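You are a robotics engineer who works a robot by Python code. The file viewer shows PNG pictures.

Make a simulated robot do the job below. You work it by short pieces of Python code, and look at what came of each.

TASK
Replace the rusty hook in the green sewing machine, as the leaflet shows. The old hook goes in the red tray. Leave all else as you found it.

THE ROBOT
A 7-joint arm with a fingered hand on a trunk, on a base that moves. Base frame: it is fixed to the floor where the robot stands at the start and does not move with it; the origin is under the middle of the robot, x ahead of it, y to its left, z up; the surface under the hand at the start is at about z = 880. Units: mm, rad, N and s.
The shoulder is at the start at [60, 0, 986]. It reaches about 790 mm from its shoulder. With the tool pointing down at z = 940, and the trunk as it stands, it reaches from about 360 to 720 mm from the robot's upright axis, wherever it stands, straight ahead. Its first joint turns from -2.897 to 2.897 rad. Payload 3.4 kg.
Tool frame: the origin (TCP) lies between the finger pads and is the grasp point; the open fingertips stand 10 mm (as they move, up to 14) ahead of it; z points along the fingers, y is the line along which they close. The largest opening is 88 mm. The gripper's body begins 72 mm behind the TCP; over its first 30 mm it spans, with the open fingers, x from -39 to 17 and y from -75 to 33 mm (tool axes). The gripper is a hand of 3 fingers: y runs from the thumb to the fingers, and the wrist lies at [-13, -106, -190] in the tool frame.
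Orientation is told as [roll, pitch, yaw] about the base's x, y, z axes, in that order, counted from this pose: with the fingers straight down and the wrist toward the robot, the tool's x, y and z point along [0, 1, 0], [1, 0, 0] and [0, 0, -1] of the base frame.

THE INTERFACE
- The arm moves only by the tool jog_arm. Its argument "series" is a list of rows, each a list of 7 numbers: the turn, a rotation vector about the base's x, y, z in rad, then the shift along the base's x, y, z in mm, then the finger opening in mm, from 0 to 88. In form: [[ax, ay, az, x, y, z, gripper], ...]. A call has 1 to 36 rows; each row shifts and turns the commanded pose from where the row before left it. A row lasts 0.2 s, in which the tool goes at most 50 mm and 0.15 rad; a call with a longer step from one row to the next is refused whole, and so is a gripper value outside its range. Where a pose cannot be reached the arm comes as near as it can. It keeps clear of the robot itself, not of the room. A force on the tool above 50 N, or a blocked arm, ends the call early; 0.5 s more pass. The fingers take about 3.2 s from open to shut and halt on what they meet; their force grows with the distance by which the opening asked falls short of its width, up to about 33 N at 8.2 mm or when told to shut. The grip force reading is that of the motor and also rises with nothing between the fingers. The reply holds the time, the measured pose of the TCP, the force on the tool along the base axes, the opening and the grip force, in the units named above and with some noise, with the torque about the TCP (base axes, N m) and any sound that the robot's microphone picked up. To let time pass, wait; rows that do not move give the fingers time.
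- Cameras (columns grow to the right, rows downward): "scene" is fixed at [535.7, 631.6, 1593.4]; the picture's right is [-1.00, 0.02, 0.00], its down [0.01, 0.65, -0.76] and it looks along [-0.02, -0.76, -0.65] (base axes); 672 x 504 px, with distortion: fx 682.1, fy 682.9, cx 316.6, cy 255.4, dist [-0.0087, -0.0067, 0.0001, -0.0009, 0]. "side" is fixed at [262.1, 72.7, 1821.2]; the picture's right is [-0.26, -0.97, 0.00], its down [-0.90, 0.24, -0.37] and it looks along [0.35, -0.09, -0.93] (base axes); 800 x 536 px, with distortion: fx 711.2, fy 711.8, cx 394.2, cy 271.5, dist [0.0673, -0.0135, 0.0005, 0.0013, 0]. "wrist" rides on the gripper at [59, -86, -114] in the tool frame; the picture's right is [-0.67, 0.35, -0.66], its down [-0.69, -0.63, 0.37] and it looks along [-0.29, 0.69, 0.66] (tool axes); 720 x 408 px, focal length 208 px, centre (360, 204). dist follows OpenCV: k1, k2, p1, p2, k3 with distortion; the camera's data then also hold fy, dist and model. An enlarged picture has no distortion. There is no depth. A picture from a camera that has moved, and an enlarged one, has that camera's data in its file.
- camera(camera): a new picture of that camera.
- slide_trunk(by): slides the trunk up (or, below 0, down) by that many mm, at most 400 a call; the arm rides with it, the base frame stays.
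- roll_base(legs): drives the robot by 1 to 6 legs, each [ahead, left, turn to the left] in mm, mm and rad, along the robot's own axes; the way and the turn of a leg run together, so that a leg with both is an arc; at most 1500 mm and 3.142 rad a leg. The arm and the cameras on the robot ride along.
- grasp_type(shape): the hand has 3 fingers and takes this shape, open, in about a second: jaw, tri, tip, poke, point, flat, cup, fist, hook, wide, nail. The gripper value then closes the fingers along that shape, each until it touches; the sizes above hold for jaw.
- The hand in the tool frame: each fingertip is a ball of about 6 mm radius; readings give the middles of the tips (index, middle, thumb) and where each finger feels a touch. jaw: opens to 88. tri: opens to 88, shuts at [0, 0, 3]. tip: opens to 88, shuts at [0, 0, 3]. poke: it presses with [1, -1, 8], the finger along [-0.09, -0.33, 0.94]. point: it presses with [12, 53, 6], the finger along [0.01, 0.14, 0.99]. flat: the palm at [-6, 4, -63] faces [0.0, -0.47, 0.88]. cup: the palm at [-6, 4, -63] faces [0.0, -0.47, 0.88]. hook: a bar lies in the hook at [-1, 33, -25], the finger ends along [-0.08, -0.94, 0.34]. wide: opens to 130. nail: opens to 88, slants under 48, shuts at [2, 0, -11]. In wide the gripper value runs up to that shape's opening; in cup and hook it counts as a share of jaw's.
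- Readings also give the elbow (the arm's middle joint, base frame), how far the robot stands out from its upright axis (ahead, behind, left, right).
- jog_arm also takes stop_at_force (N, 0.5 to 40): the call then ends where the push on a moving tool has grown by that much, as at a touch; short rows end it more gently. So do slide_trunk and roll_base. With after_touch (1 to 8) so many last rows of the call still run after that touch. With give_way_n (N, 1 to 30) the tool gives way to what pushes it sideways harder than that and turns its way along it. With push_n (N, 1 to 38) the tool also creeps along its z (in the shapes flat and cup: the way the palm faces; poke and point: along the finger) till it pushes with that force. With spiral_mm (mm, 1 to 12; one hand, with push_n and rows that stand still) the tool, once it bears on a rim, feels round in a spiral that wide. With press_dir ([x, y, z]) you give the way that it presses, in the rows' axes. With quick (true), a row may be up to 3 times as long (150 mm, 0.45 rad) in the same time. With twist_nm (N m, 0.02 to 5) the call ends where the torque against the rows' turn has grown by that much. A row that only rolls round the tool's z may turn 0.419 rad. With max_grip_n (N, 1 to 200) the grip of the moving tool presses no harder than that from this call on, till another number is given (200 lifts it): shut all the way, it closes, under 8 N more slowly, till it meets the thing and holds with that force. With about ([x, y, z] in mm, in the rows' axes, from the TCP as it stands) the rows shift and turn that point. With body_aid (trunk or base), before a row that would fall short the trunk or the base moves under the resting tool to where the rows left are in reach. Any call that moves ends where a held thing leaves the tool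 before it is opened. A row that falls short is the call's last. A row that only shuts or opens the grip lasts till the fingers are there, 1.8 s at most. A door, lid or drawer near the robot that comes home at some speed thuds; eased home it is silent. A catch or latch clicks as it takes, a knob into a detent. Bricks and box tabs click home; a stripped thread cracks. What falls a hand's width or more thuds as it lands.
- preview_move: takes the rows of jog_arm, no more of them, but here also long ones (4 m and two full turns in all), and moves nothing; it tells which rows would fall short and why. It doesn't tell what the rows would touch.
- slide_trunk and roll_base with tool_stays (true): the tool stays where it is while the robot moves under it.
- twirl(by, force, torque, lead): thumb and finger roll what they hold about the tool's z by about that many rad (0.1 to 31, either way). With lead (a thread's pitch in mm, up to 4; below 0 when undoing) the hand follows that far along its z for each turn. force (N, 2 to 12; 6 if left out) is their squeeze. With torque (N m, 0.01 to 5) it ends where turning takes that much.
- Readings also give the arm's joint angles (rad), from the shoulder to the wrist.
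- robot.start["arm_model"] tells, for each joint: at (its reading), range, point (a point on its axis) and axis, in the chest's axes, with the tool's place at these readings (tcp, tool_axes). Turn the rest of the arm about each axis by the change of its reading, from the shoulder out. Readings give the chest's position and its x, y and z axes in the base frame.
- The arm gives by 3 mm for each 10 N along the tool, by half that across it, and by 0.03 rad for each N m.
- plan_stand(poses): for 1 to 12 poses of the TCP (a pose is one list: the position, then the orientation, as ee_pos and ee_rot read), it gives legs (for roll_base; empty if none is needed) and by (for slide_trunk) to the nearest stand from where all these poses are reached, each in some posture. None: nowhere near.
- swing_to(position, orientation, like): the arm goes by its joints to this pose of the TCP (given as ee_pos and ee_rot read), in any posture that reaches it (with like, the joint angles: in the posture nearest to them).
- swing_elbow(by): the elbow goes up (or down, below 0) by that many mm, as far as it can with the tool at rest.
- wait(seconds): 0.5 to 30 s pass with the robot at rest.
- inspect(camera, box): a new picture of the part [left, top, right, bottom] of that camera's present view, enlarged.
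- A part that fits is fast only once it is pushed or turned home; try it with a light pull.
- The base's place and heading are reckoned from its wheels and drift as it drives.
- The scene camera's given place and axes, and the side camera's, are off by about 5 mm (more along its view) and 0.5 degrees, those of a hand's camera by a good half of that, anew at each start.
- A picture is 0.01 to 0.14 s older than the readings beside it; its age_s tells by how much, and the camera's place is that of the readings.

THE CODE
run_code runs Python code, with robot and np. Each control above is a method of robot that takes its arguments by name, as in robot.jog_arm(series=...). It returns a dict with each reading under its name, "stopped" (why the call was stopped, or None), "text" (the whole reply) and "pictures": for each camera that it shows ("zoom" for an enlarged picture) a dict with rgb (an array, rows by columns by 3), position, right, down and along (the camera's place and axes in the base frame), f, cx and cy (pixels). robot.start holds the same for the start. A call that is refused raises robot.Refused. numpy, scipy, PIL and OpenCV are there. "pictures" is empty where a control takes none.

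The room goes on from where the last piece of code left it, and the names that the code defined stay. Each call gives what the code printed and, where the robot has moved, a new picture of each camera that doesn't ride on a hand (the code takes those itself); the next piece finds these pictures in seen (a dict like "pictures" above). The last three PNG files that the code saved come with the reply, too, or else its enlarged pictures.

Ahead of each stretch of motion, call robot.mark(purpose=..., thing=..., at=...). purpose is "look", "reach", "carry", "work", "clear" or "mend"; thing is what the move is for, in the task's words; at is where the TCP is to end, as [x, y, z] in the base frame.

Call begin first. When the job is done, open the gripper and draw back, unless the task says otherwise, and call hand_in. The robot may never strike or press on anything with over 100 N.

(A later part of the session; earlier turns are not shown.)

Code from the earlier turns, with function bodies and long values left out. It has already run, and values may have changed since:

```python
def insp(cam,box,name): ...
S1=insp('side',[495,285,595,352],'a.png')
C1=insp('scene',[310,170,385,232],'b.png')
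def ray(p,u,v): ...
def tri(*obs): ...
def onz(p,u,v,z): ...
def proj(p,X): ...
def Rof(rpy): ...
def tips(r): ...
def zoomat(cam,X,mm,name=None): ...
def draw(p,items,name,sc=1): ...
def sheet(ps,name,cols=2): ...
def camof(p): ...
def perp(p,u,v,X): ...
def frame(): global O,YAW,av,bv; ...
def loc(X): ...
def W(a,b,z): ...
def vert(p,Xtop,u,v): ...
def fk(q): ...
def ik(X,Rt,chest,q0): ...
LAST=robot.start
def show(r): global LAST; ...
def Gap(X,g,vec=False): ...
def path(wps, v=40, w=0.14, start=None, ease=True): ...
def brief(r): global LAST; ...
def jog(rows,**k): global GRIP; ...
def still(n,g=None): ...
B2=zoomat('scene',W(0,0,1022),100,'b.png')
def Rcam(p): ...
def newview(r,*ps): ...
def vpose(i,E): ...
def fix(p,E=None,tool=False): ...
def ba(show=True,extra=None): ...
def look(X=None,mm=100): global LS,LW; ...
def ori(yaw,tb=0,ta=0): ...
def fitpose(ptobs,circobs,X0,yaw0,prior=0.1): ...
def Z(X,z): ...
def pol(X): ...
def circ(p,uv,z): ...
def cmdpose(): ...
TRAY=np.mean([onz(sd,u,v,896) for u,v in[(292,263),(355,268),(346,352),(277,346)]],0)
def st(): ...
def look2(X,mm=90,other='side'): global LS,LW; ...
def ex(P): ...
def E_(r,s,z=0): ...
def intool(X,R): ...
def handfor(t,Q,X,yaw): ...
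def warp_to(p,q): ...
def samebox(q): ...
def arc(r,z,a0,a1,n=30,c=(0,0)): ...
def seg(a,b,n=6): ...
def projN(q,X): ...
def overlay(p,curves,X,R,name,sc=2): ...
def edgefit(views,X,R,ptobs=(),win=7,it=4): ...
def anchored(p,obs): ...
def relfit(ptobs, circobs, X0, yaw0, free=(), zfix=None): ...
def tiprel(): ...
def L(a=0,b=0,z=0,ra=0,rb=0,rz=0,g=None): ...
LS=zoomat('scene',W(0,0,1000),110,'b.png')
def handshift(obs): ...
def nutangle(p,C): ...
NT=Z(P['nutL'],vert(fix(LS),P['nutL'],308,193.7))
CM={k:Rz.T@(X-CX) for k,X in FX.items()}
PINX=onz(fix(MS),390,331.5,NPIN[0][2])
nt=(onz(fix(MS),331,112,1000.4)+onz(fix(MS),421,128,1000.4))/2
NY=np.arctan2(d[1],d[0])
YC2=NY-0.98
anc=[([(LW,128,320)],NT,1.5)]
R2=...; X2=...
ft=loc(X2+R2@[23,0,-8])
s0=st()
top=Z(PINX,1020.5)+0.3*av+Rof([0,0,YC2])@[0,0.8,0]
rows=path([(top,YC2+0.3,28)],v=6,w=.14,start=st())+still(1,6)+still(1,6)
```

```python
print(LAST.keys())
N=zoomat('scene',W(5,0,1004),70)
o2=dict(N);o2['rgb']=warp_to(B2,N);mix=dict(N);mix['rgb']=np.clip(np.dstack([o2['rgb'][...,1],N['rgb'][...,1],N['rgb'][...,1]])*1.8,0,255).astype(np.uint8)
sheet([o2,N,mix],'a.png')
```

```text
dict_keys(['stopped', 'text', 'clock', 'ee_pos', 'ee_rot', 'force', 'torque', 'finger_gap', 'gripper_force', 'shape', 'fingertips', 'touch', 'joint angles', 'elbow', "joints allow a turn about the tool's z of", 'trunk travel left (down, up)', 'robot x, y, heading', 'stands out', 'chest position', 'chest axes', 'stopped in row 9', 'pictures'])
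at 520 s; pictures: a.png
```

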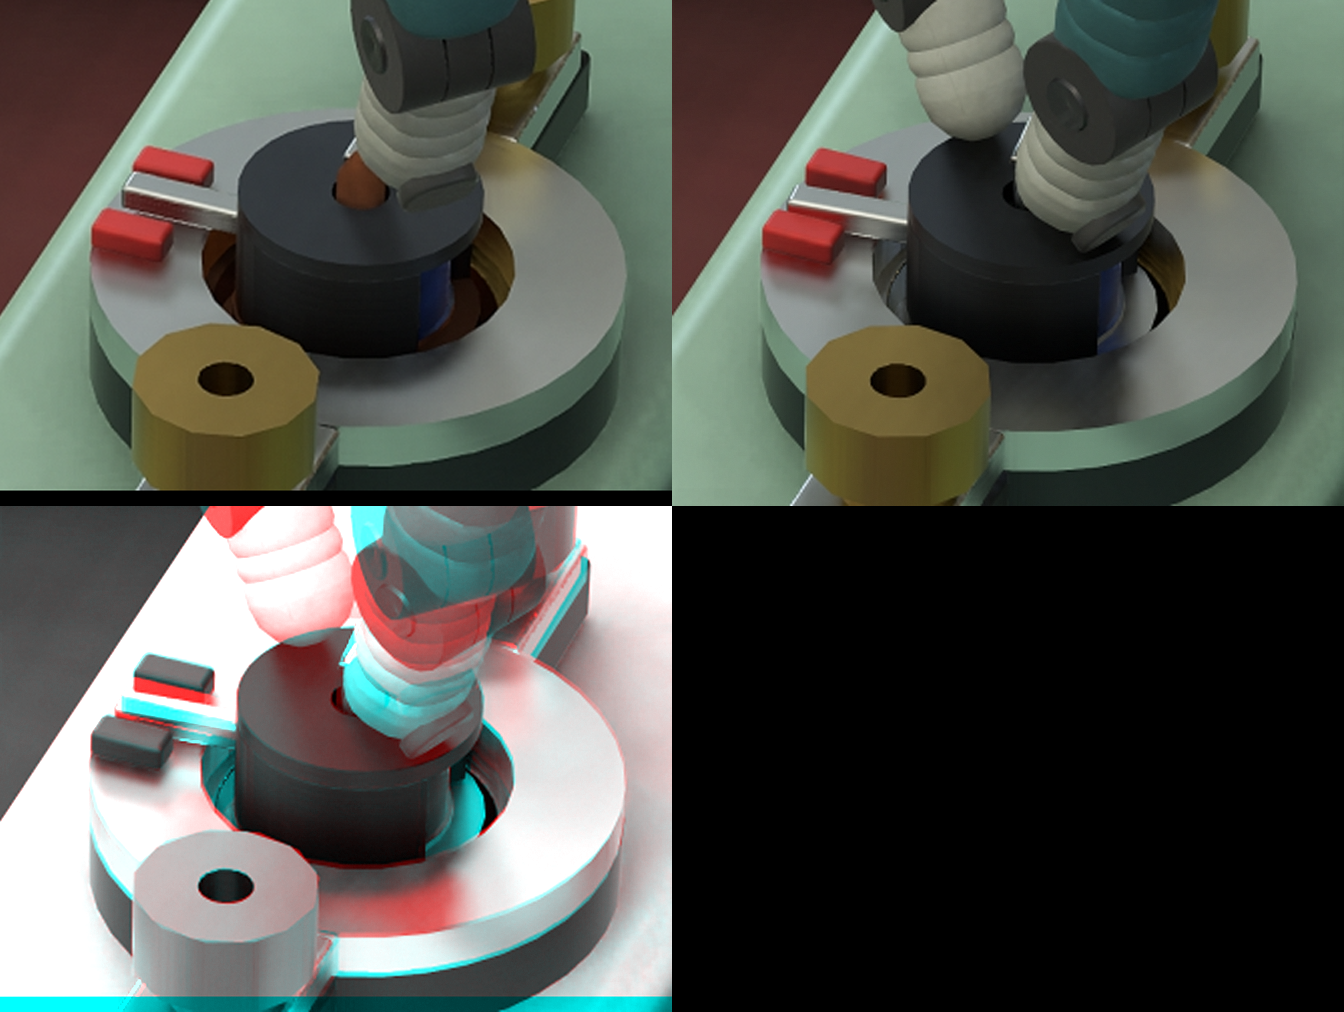

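```python
YC3=YC2+0.03;CC=W(0,-0.2,1008.0)-Rof([0,0,YC3])@[0.3,-0.3,0]
robot.mark(purpose='work',thing='bobbin case',at=list(CC))
s0=st()
r=jog(path([(s0[0]+[0,0,5],s0[1],10),(Z(CC,1020.5),YC3,35)],v=5,start=s0)+still(1,35))
r=jog(path([(CC,YC3,35)],v=6,start=st())+still(1,35),stop_at_force=3)
look(W(5,0,1006),80);N2=zoomat('scene',W(5,0,1004),70);sheet([N,N2],'c.png')
```

```text
clock: 521.2 | ee_pos: [471.6, -174.2, 1020.9] | ee_rot: [0.003, 0.002, -1.318] | force: [-0.3, -0.2, 0.6] | torque: [0.02, 0.01, 0.0] | finger_gap: 35.0 | gripper_force: 0.1 | fingertips: [[-0.4, 23.2, 2.9], [-7.2, -3.0, -38.2], [0.3, -23.9, 1.5]] | joint angles: [0.106, -0.11, -0.457, 1.901, -0.602, 0.923, 1.018] | joints allow a turn about the tool's z of: [1.745, -2.618] | heard: snap

clock: 522.6 | ee_pos: [472.7, -174.5, 1007.1] | ee_rot: [-0.006, 0.003, -1.329] | force: [-0.2, 0.0, -0.3] | torque: [-0.03, -0.03, 0.03] | finger_gap: 35.6 | gripper_force: 0.0 | fingertips: [[-0.4, 23.2, 2.9], [-7.2, -3.0, -38.2], [0.3, -23.9, 1.5]] | joint angles: [0.11, -0.093, -0.456, 1.925, -0.614, 0.897, 1.047] | joints allow a turn about the tool's z of: [1.745, -2.618]
at 523 s; pictures: scene, side, a.png, b.png, c.png
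```

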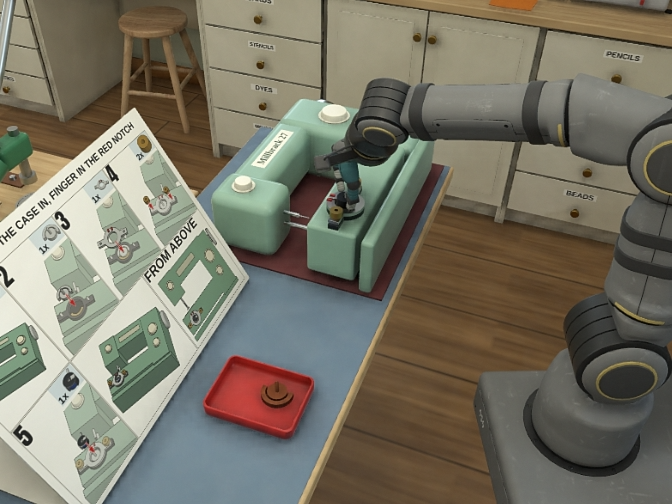

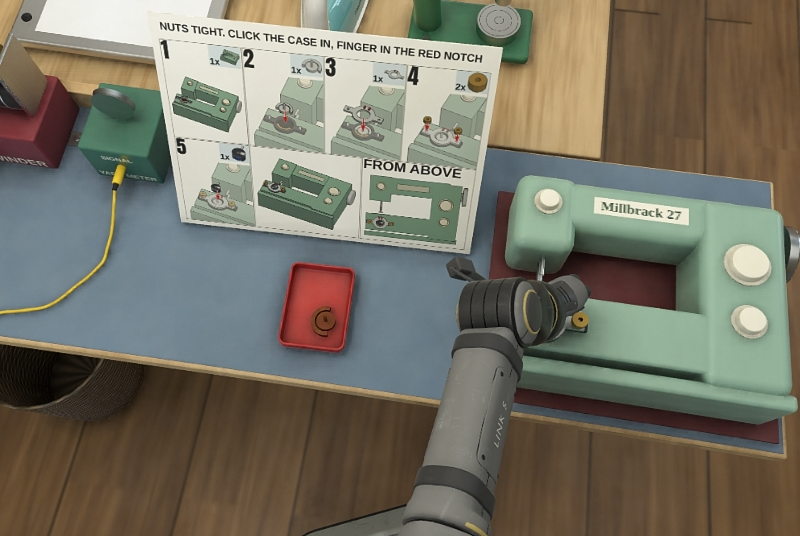

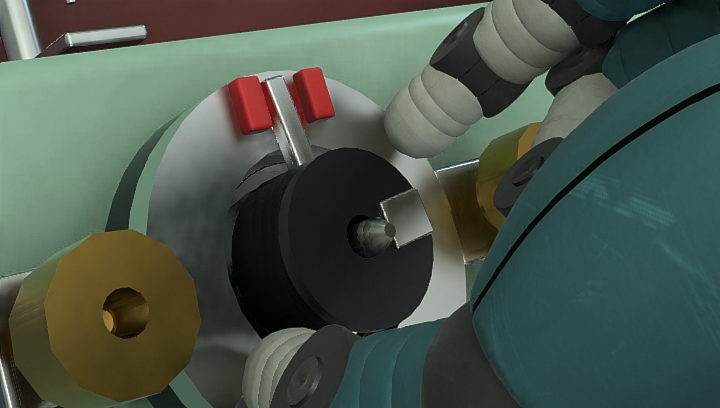

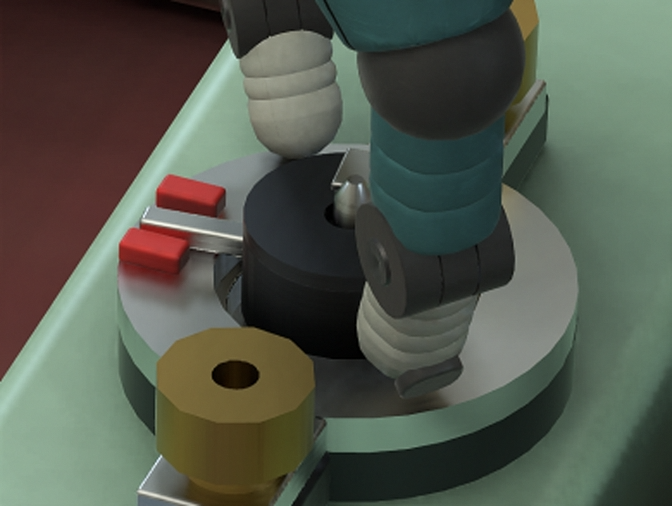

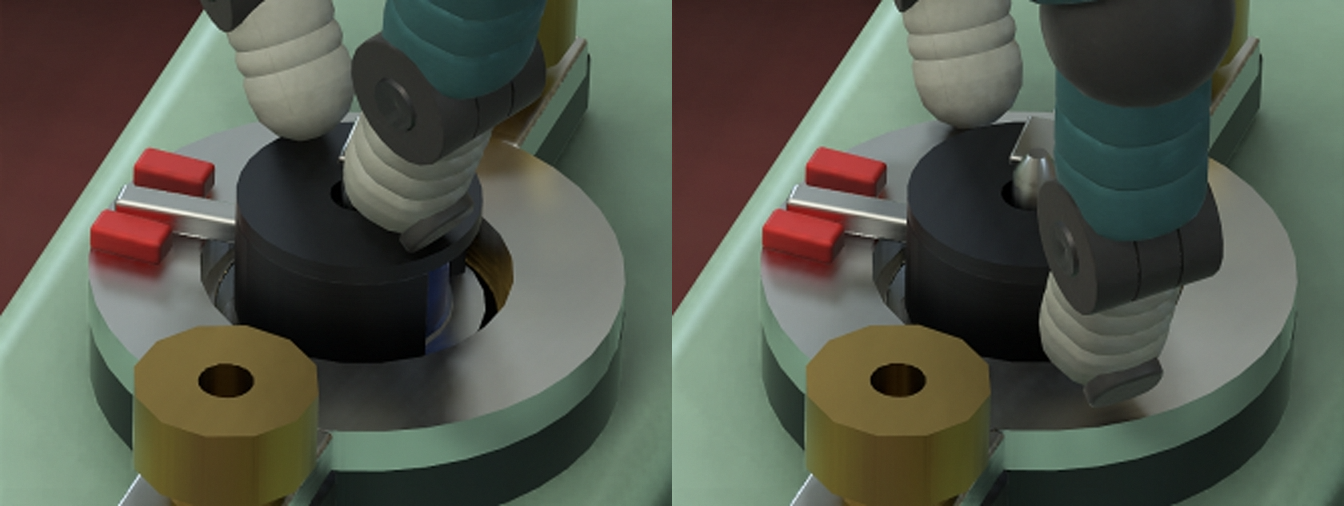

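```python
r=jog(still(2,15),max_grip_n=8)
r=jog([L(z=0.4)]*5+still(2),stop_at_force=2.2)
N3=zoomat('scene',W(5,0,1004),70);sheet([N2,N3],'c.png')
```

```text
clock: 524.4 | ee_pos: [472.6, -174.5, 1007.1] | ee_rot: [-0.006, 0.003, -1.329] | force: [-0.8, -0.4, 0.8] | mean force: [-0.16, 0.13, -0.07] | torque: [0.02, 0.02, 0.01] | finger_gap: 23.1 | gripper_force: 6.8 | fingertips: [[-0.5, 16.0, 2.6], [-6.7, -3.0, -47.2], [0.0, -17.4, 1.8]] | touch: [[0.3, 12.2, 2.7], -, [1.0, -13.1, 2.0]] | joint angles: [0.11, -0.093, -0.456, 1.925, -0.614, 0.897, 1.047] | joints allow a turn about the tool's z of: [1.745, -2.618]

clock: 526.1 | ee_pos: [471.6, -175.2, 1008.3] | ee_rot: [-0.006, 0.003, -1.327] | force: [-1.1, -0.1, 0.7] | torque: [0.02, -0.01, 0.01] | finger_gap: 21.1 | gripper_force: 8.7 | fingertips: [[1.1, 14.9, 2.7], [-6.7, -2.6, -48.7], [-1.5, -18.5, 2.3]] | touch: [[0.2, 12.0, 2.9], -, [0.1, -13.6, 2.6]] | joint angles: [0.11, -0.091, -0.456, 1.922, -0.613, 0.899, 1.045] | joints allow a turn about the tool's z of: [1.745, -2.618] | stopped in row 6: the force on the tool changed by as much as was asked; the commanded pose now lies on the row's line, as far along as the tool got
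at 526 s; pictures: scene, side, c.png
```

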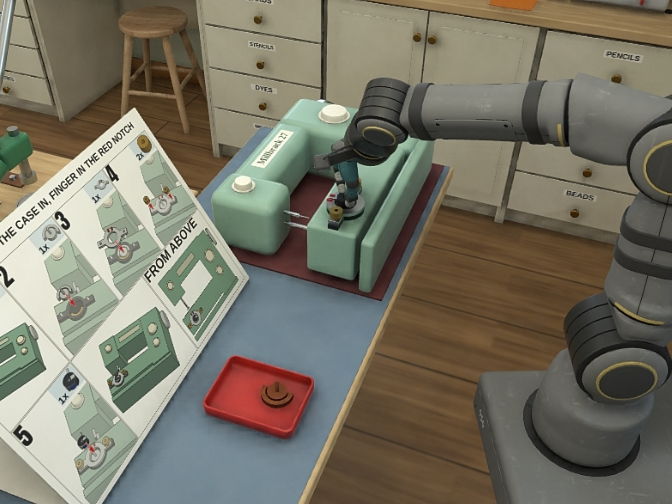

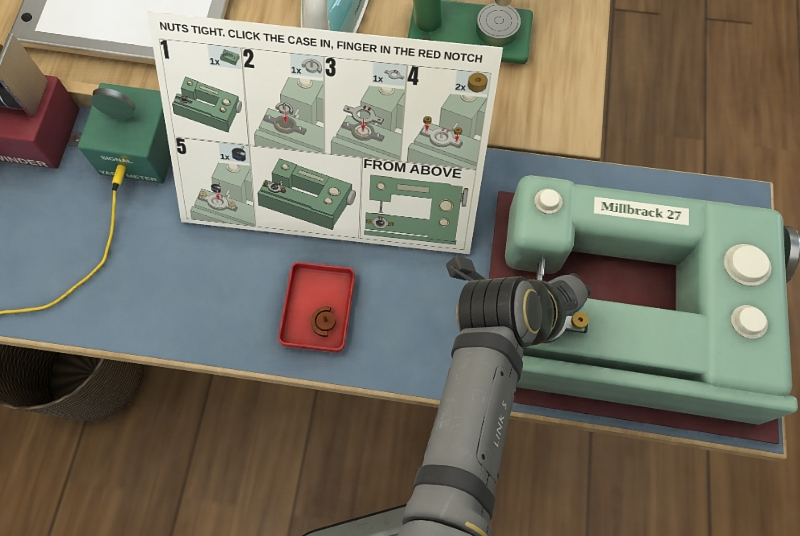

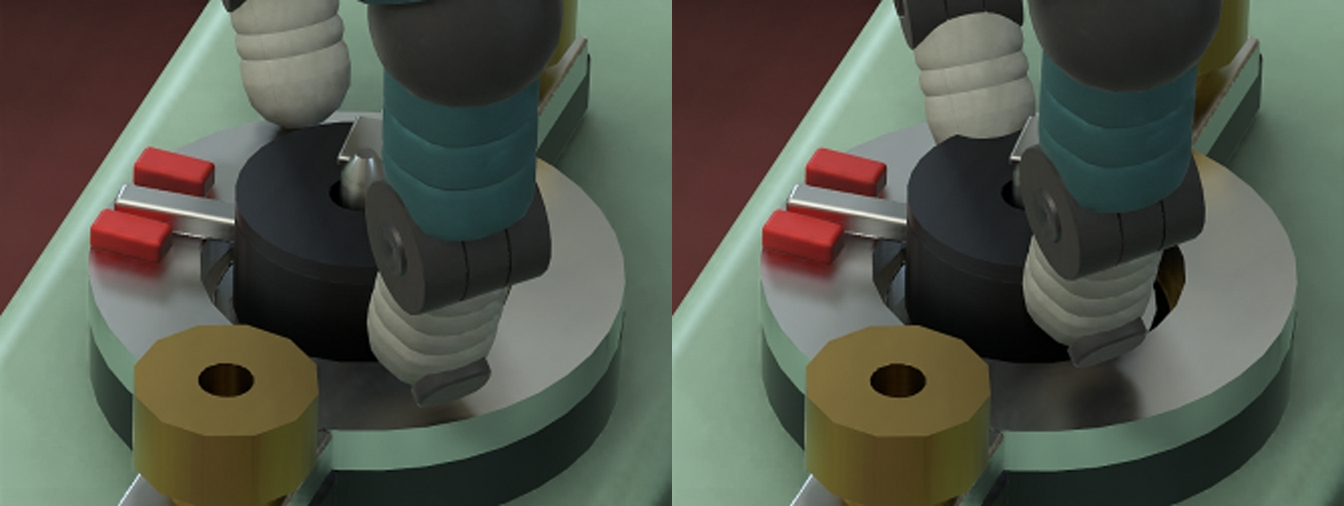

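```python
END=np.array([420,-70,1135.])
robot.mark(purpose='clear',thing='bobbin case',at=list(END))
r=jog(still(1,35))
s0=st()
rows=path([(s0[0]+[0,0,36],s0[1],36),(END,-0.6,70)],v=30,start=s0)
pv=robot.preview_move(series=rows)['text'];assert pv.startswith('every'),pv
r=jog(rows)
E1=insp('side',[495,285,595,352],'a.png');E2=insp('scene',[310,170,385,232],'b.png')
E3=zoomat('wrist',W(0,0,1005),140);E4=zoomat('side',TRAY,190)
sheet([S1,E1],'a.png');sheet([C1,E2],'b.png');sheet([E3,E4],'c.png')
```

```text
clock: 527.4 | ee_pos: [471.8, -175.2, 1008.4] | ee_rot: [-0.006, 0.003, -1.329] | force: [-0.3, -0.6, -0.1] | mean force: [-0.35, 0.12, -0.12] | torque: [0.01, -0.02, -0.02] | finger_gap: 34.7 | gripper_force: 0.0 | fingertips: [[-0.3, 23.0, 2.7], [-6.8, -2.9, -41.8], [0.4, -23.9, 2.4]] | joint angles: [0.11, -0.091, -0.456, 1.922, -0.613, 0.899, 1.045] | joints allow a turn about the tool's z of: [1.745, -2.618]

clock: 529.8 | ee_pos: [420.0, -68.9, 1135.0] | ee_rot: [-0.002, -0.002, -0.603] | force: [0.1, 0.1, -0.2] | torque: [0.03, -0.01, 0.0] | finger_gap: 69.9 | gripper_force: 0.1 | fingertips: [[-0.1, 39.6, 3.4], [-6.9, -3.4, -39.6], [0.0, -40.5, 3.5]] | joint angles: [0.056, -0.567, -0.34, 1.887, -0.33, 1.162, 0.232] | joints allow a turn about the tool's z of: [1.745, 0.0]

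a.png (538, 800, 3) {'position': array([ 262.1,   72.7, 1821.2]), 'right': array([-0.26, -0.97,  0.  ]), 'down': array([-0.9 ,  0.24, -0.37]), 'along': array([ 0.35, -0.09, -0.93]), 'f': 5721.8, 'cx': -806.8, 'cy': -107.8, 'age_s': 0.037}
b.png (506, 672, 3) {'position': array([ 535.7,  631.6, 1593.4]), 'right': array([-1.  ,  0.02,  0.  ]), 'down': array([ 0.01,  0.65, -0.76]), 'along': array([-0.02, -0.76, -0.65]), 'f': 5567.6, 'cx': 83.4, 'cy': 696.2, 'age_s': 0.052}
at 530 s; pictures: scene, side, a.png, b.png, c.png
```

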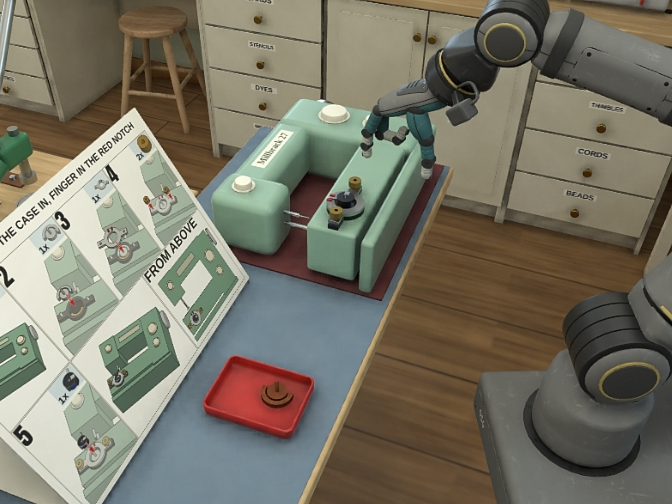

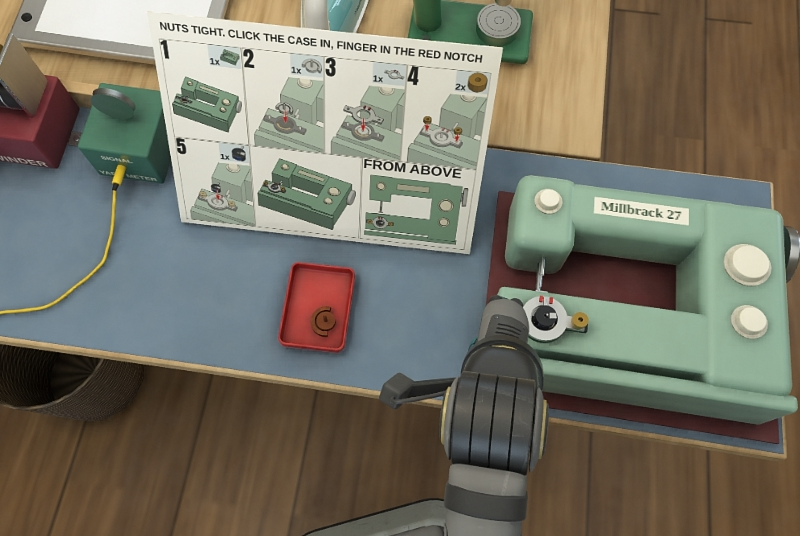

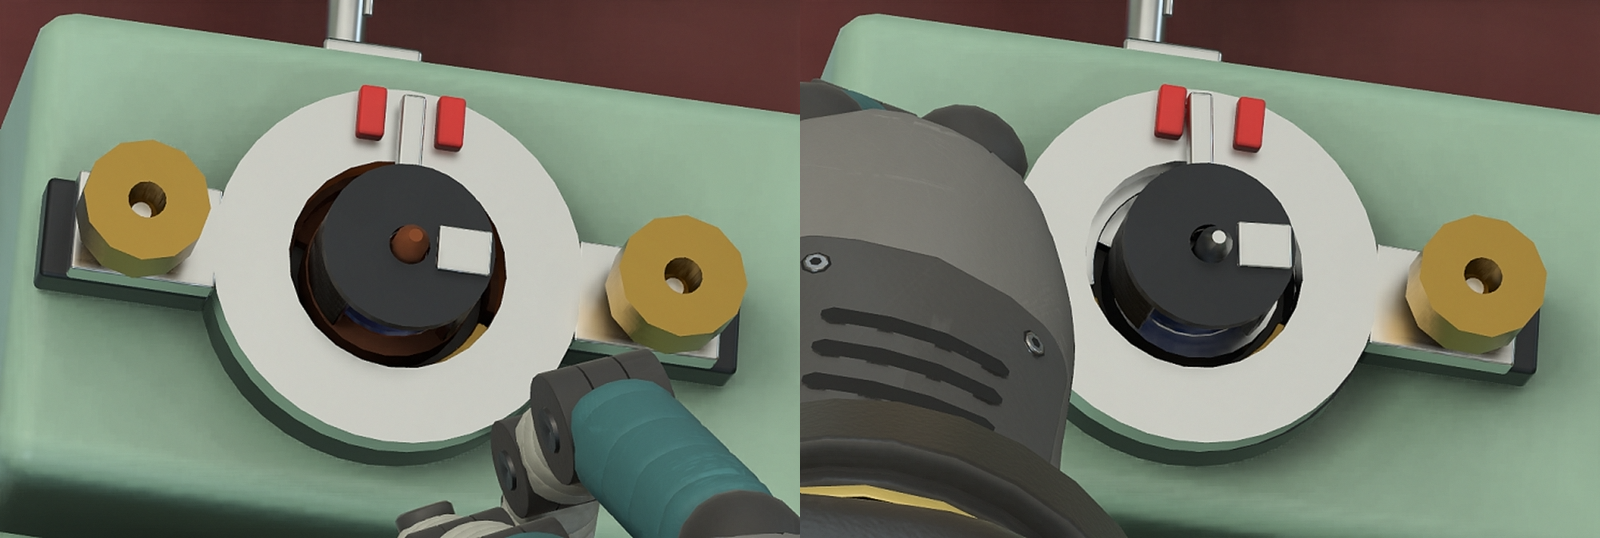

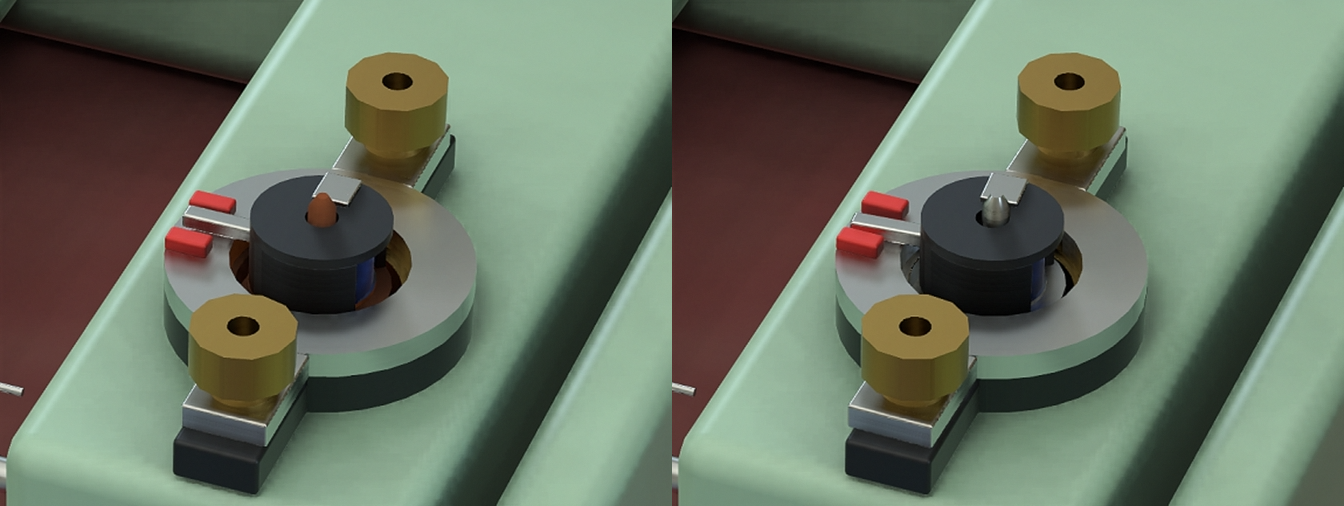

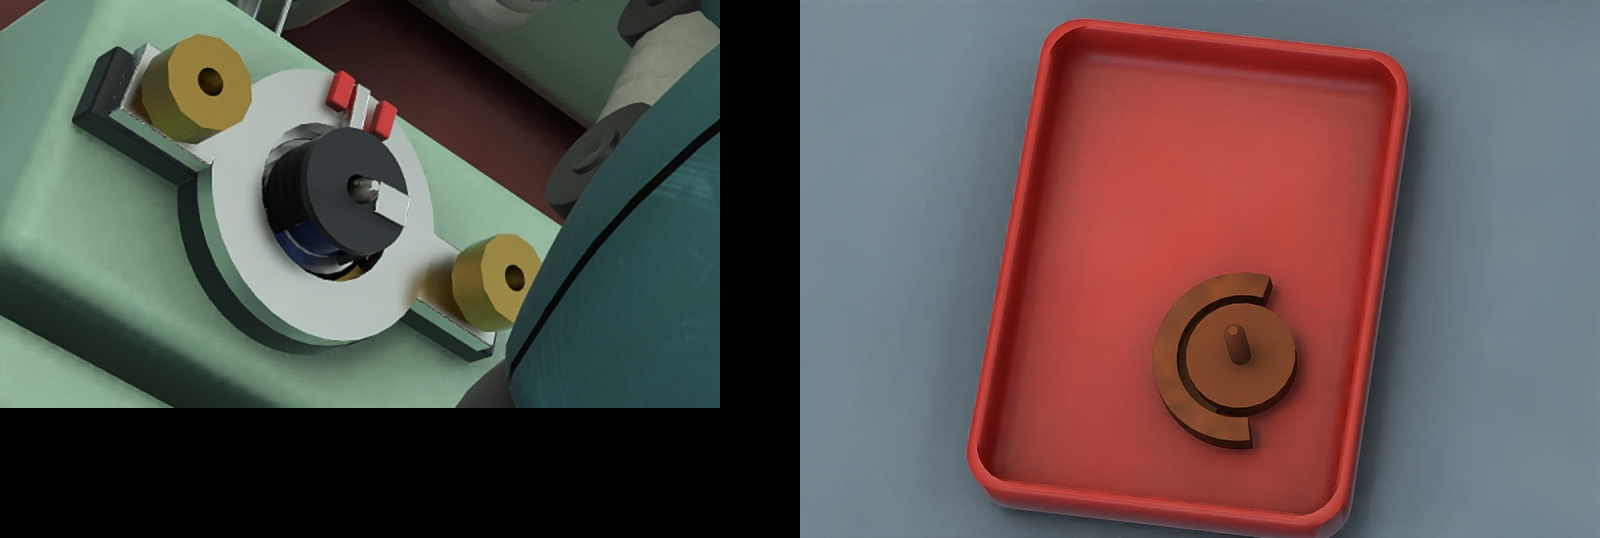

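Request:
hand_in()

```text
Handed in.
```

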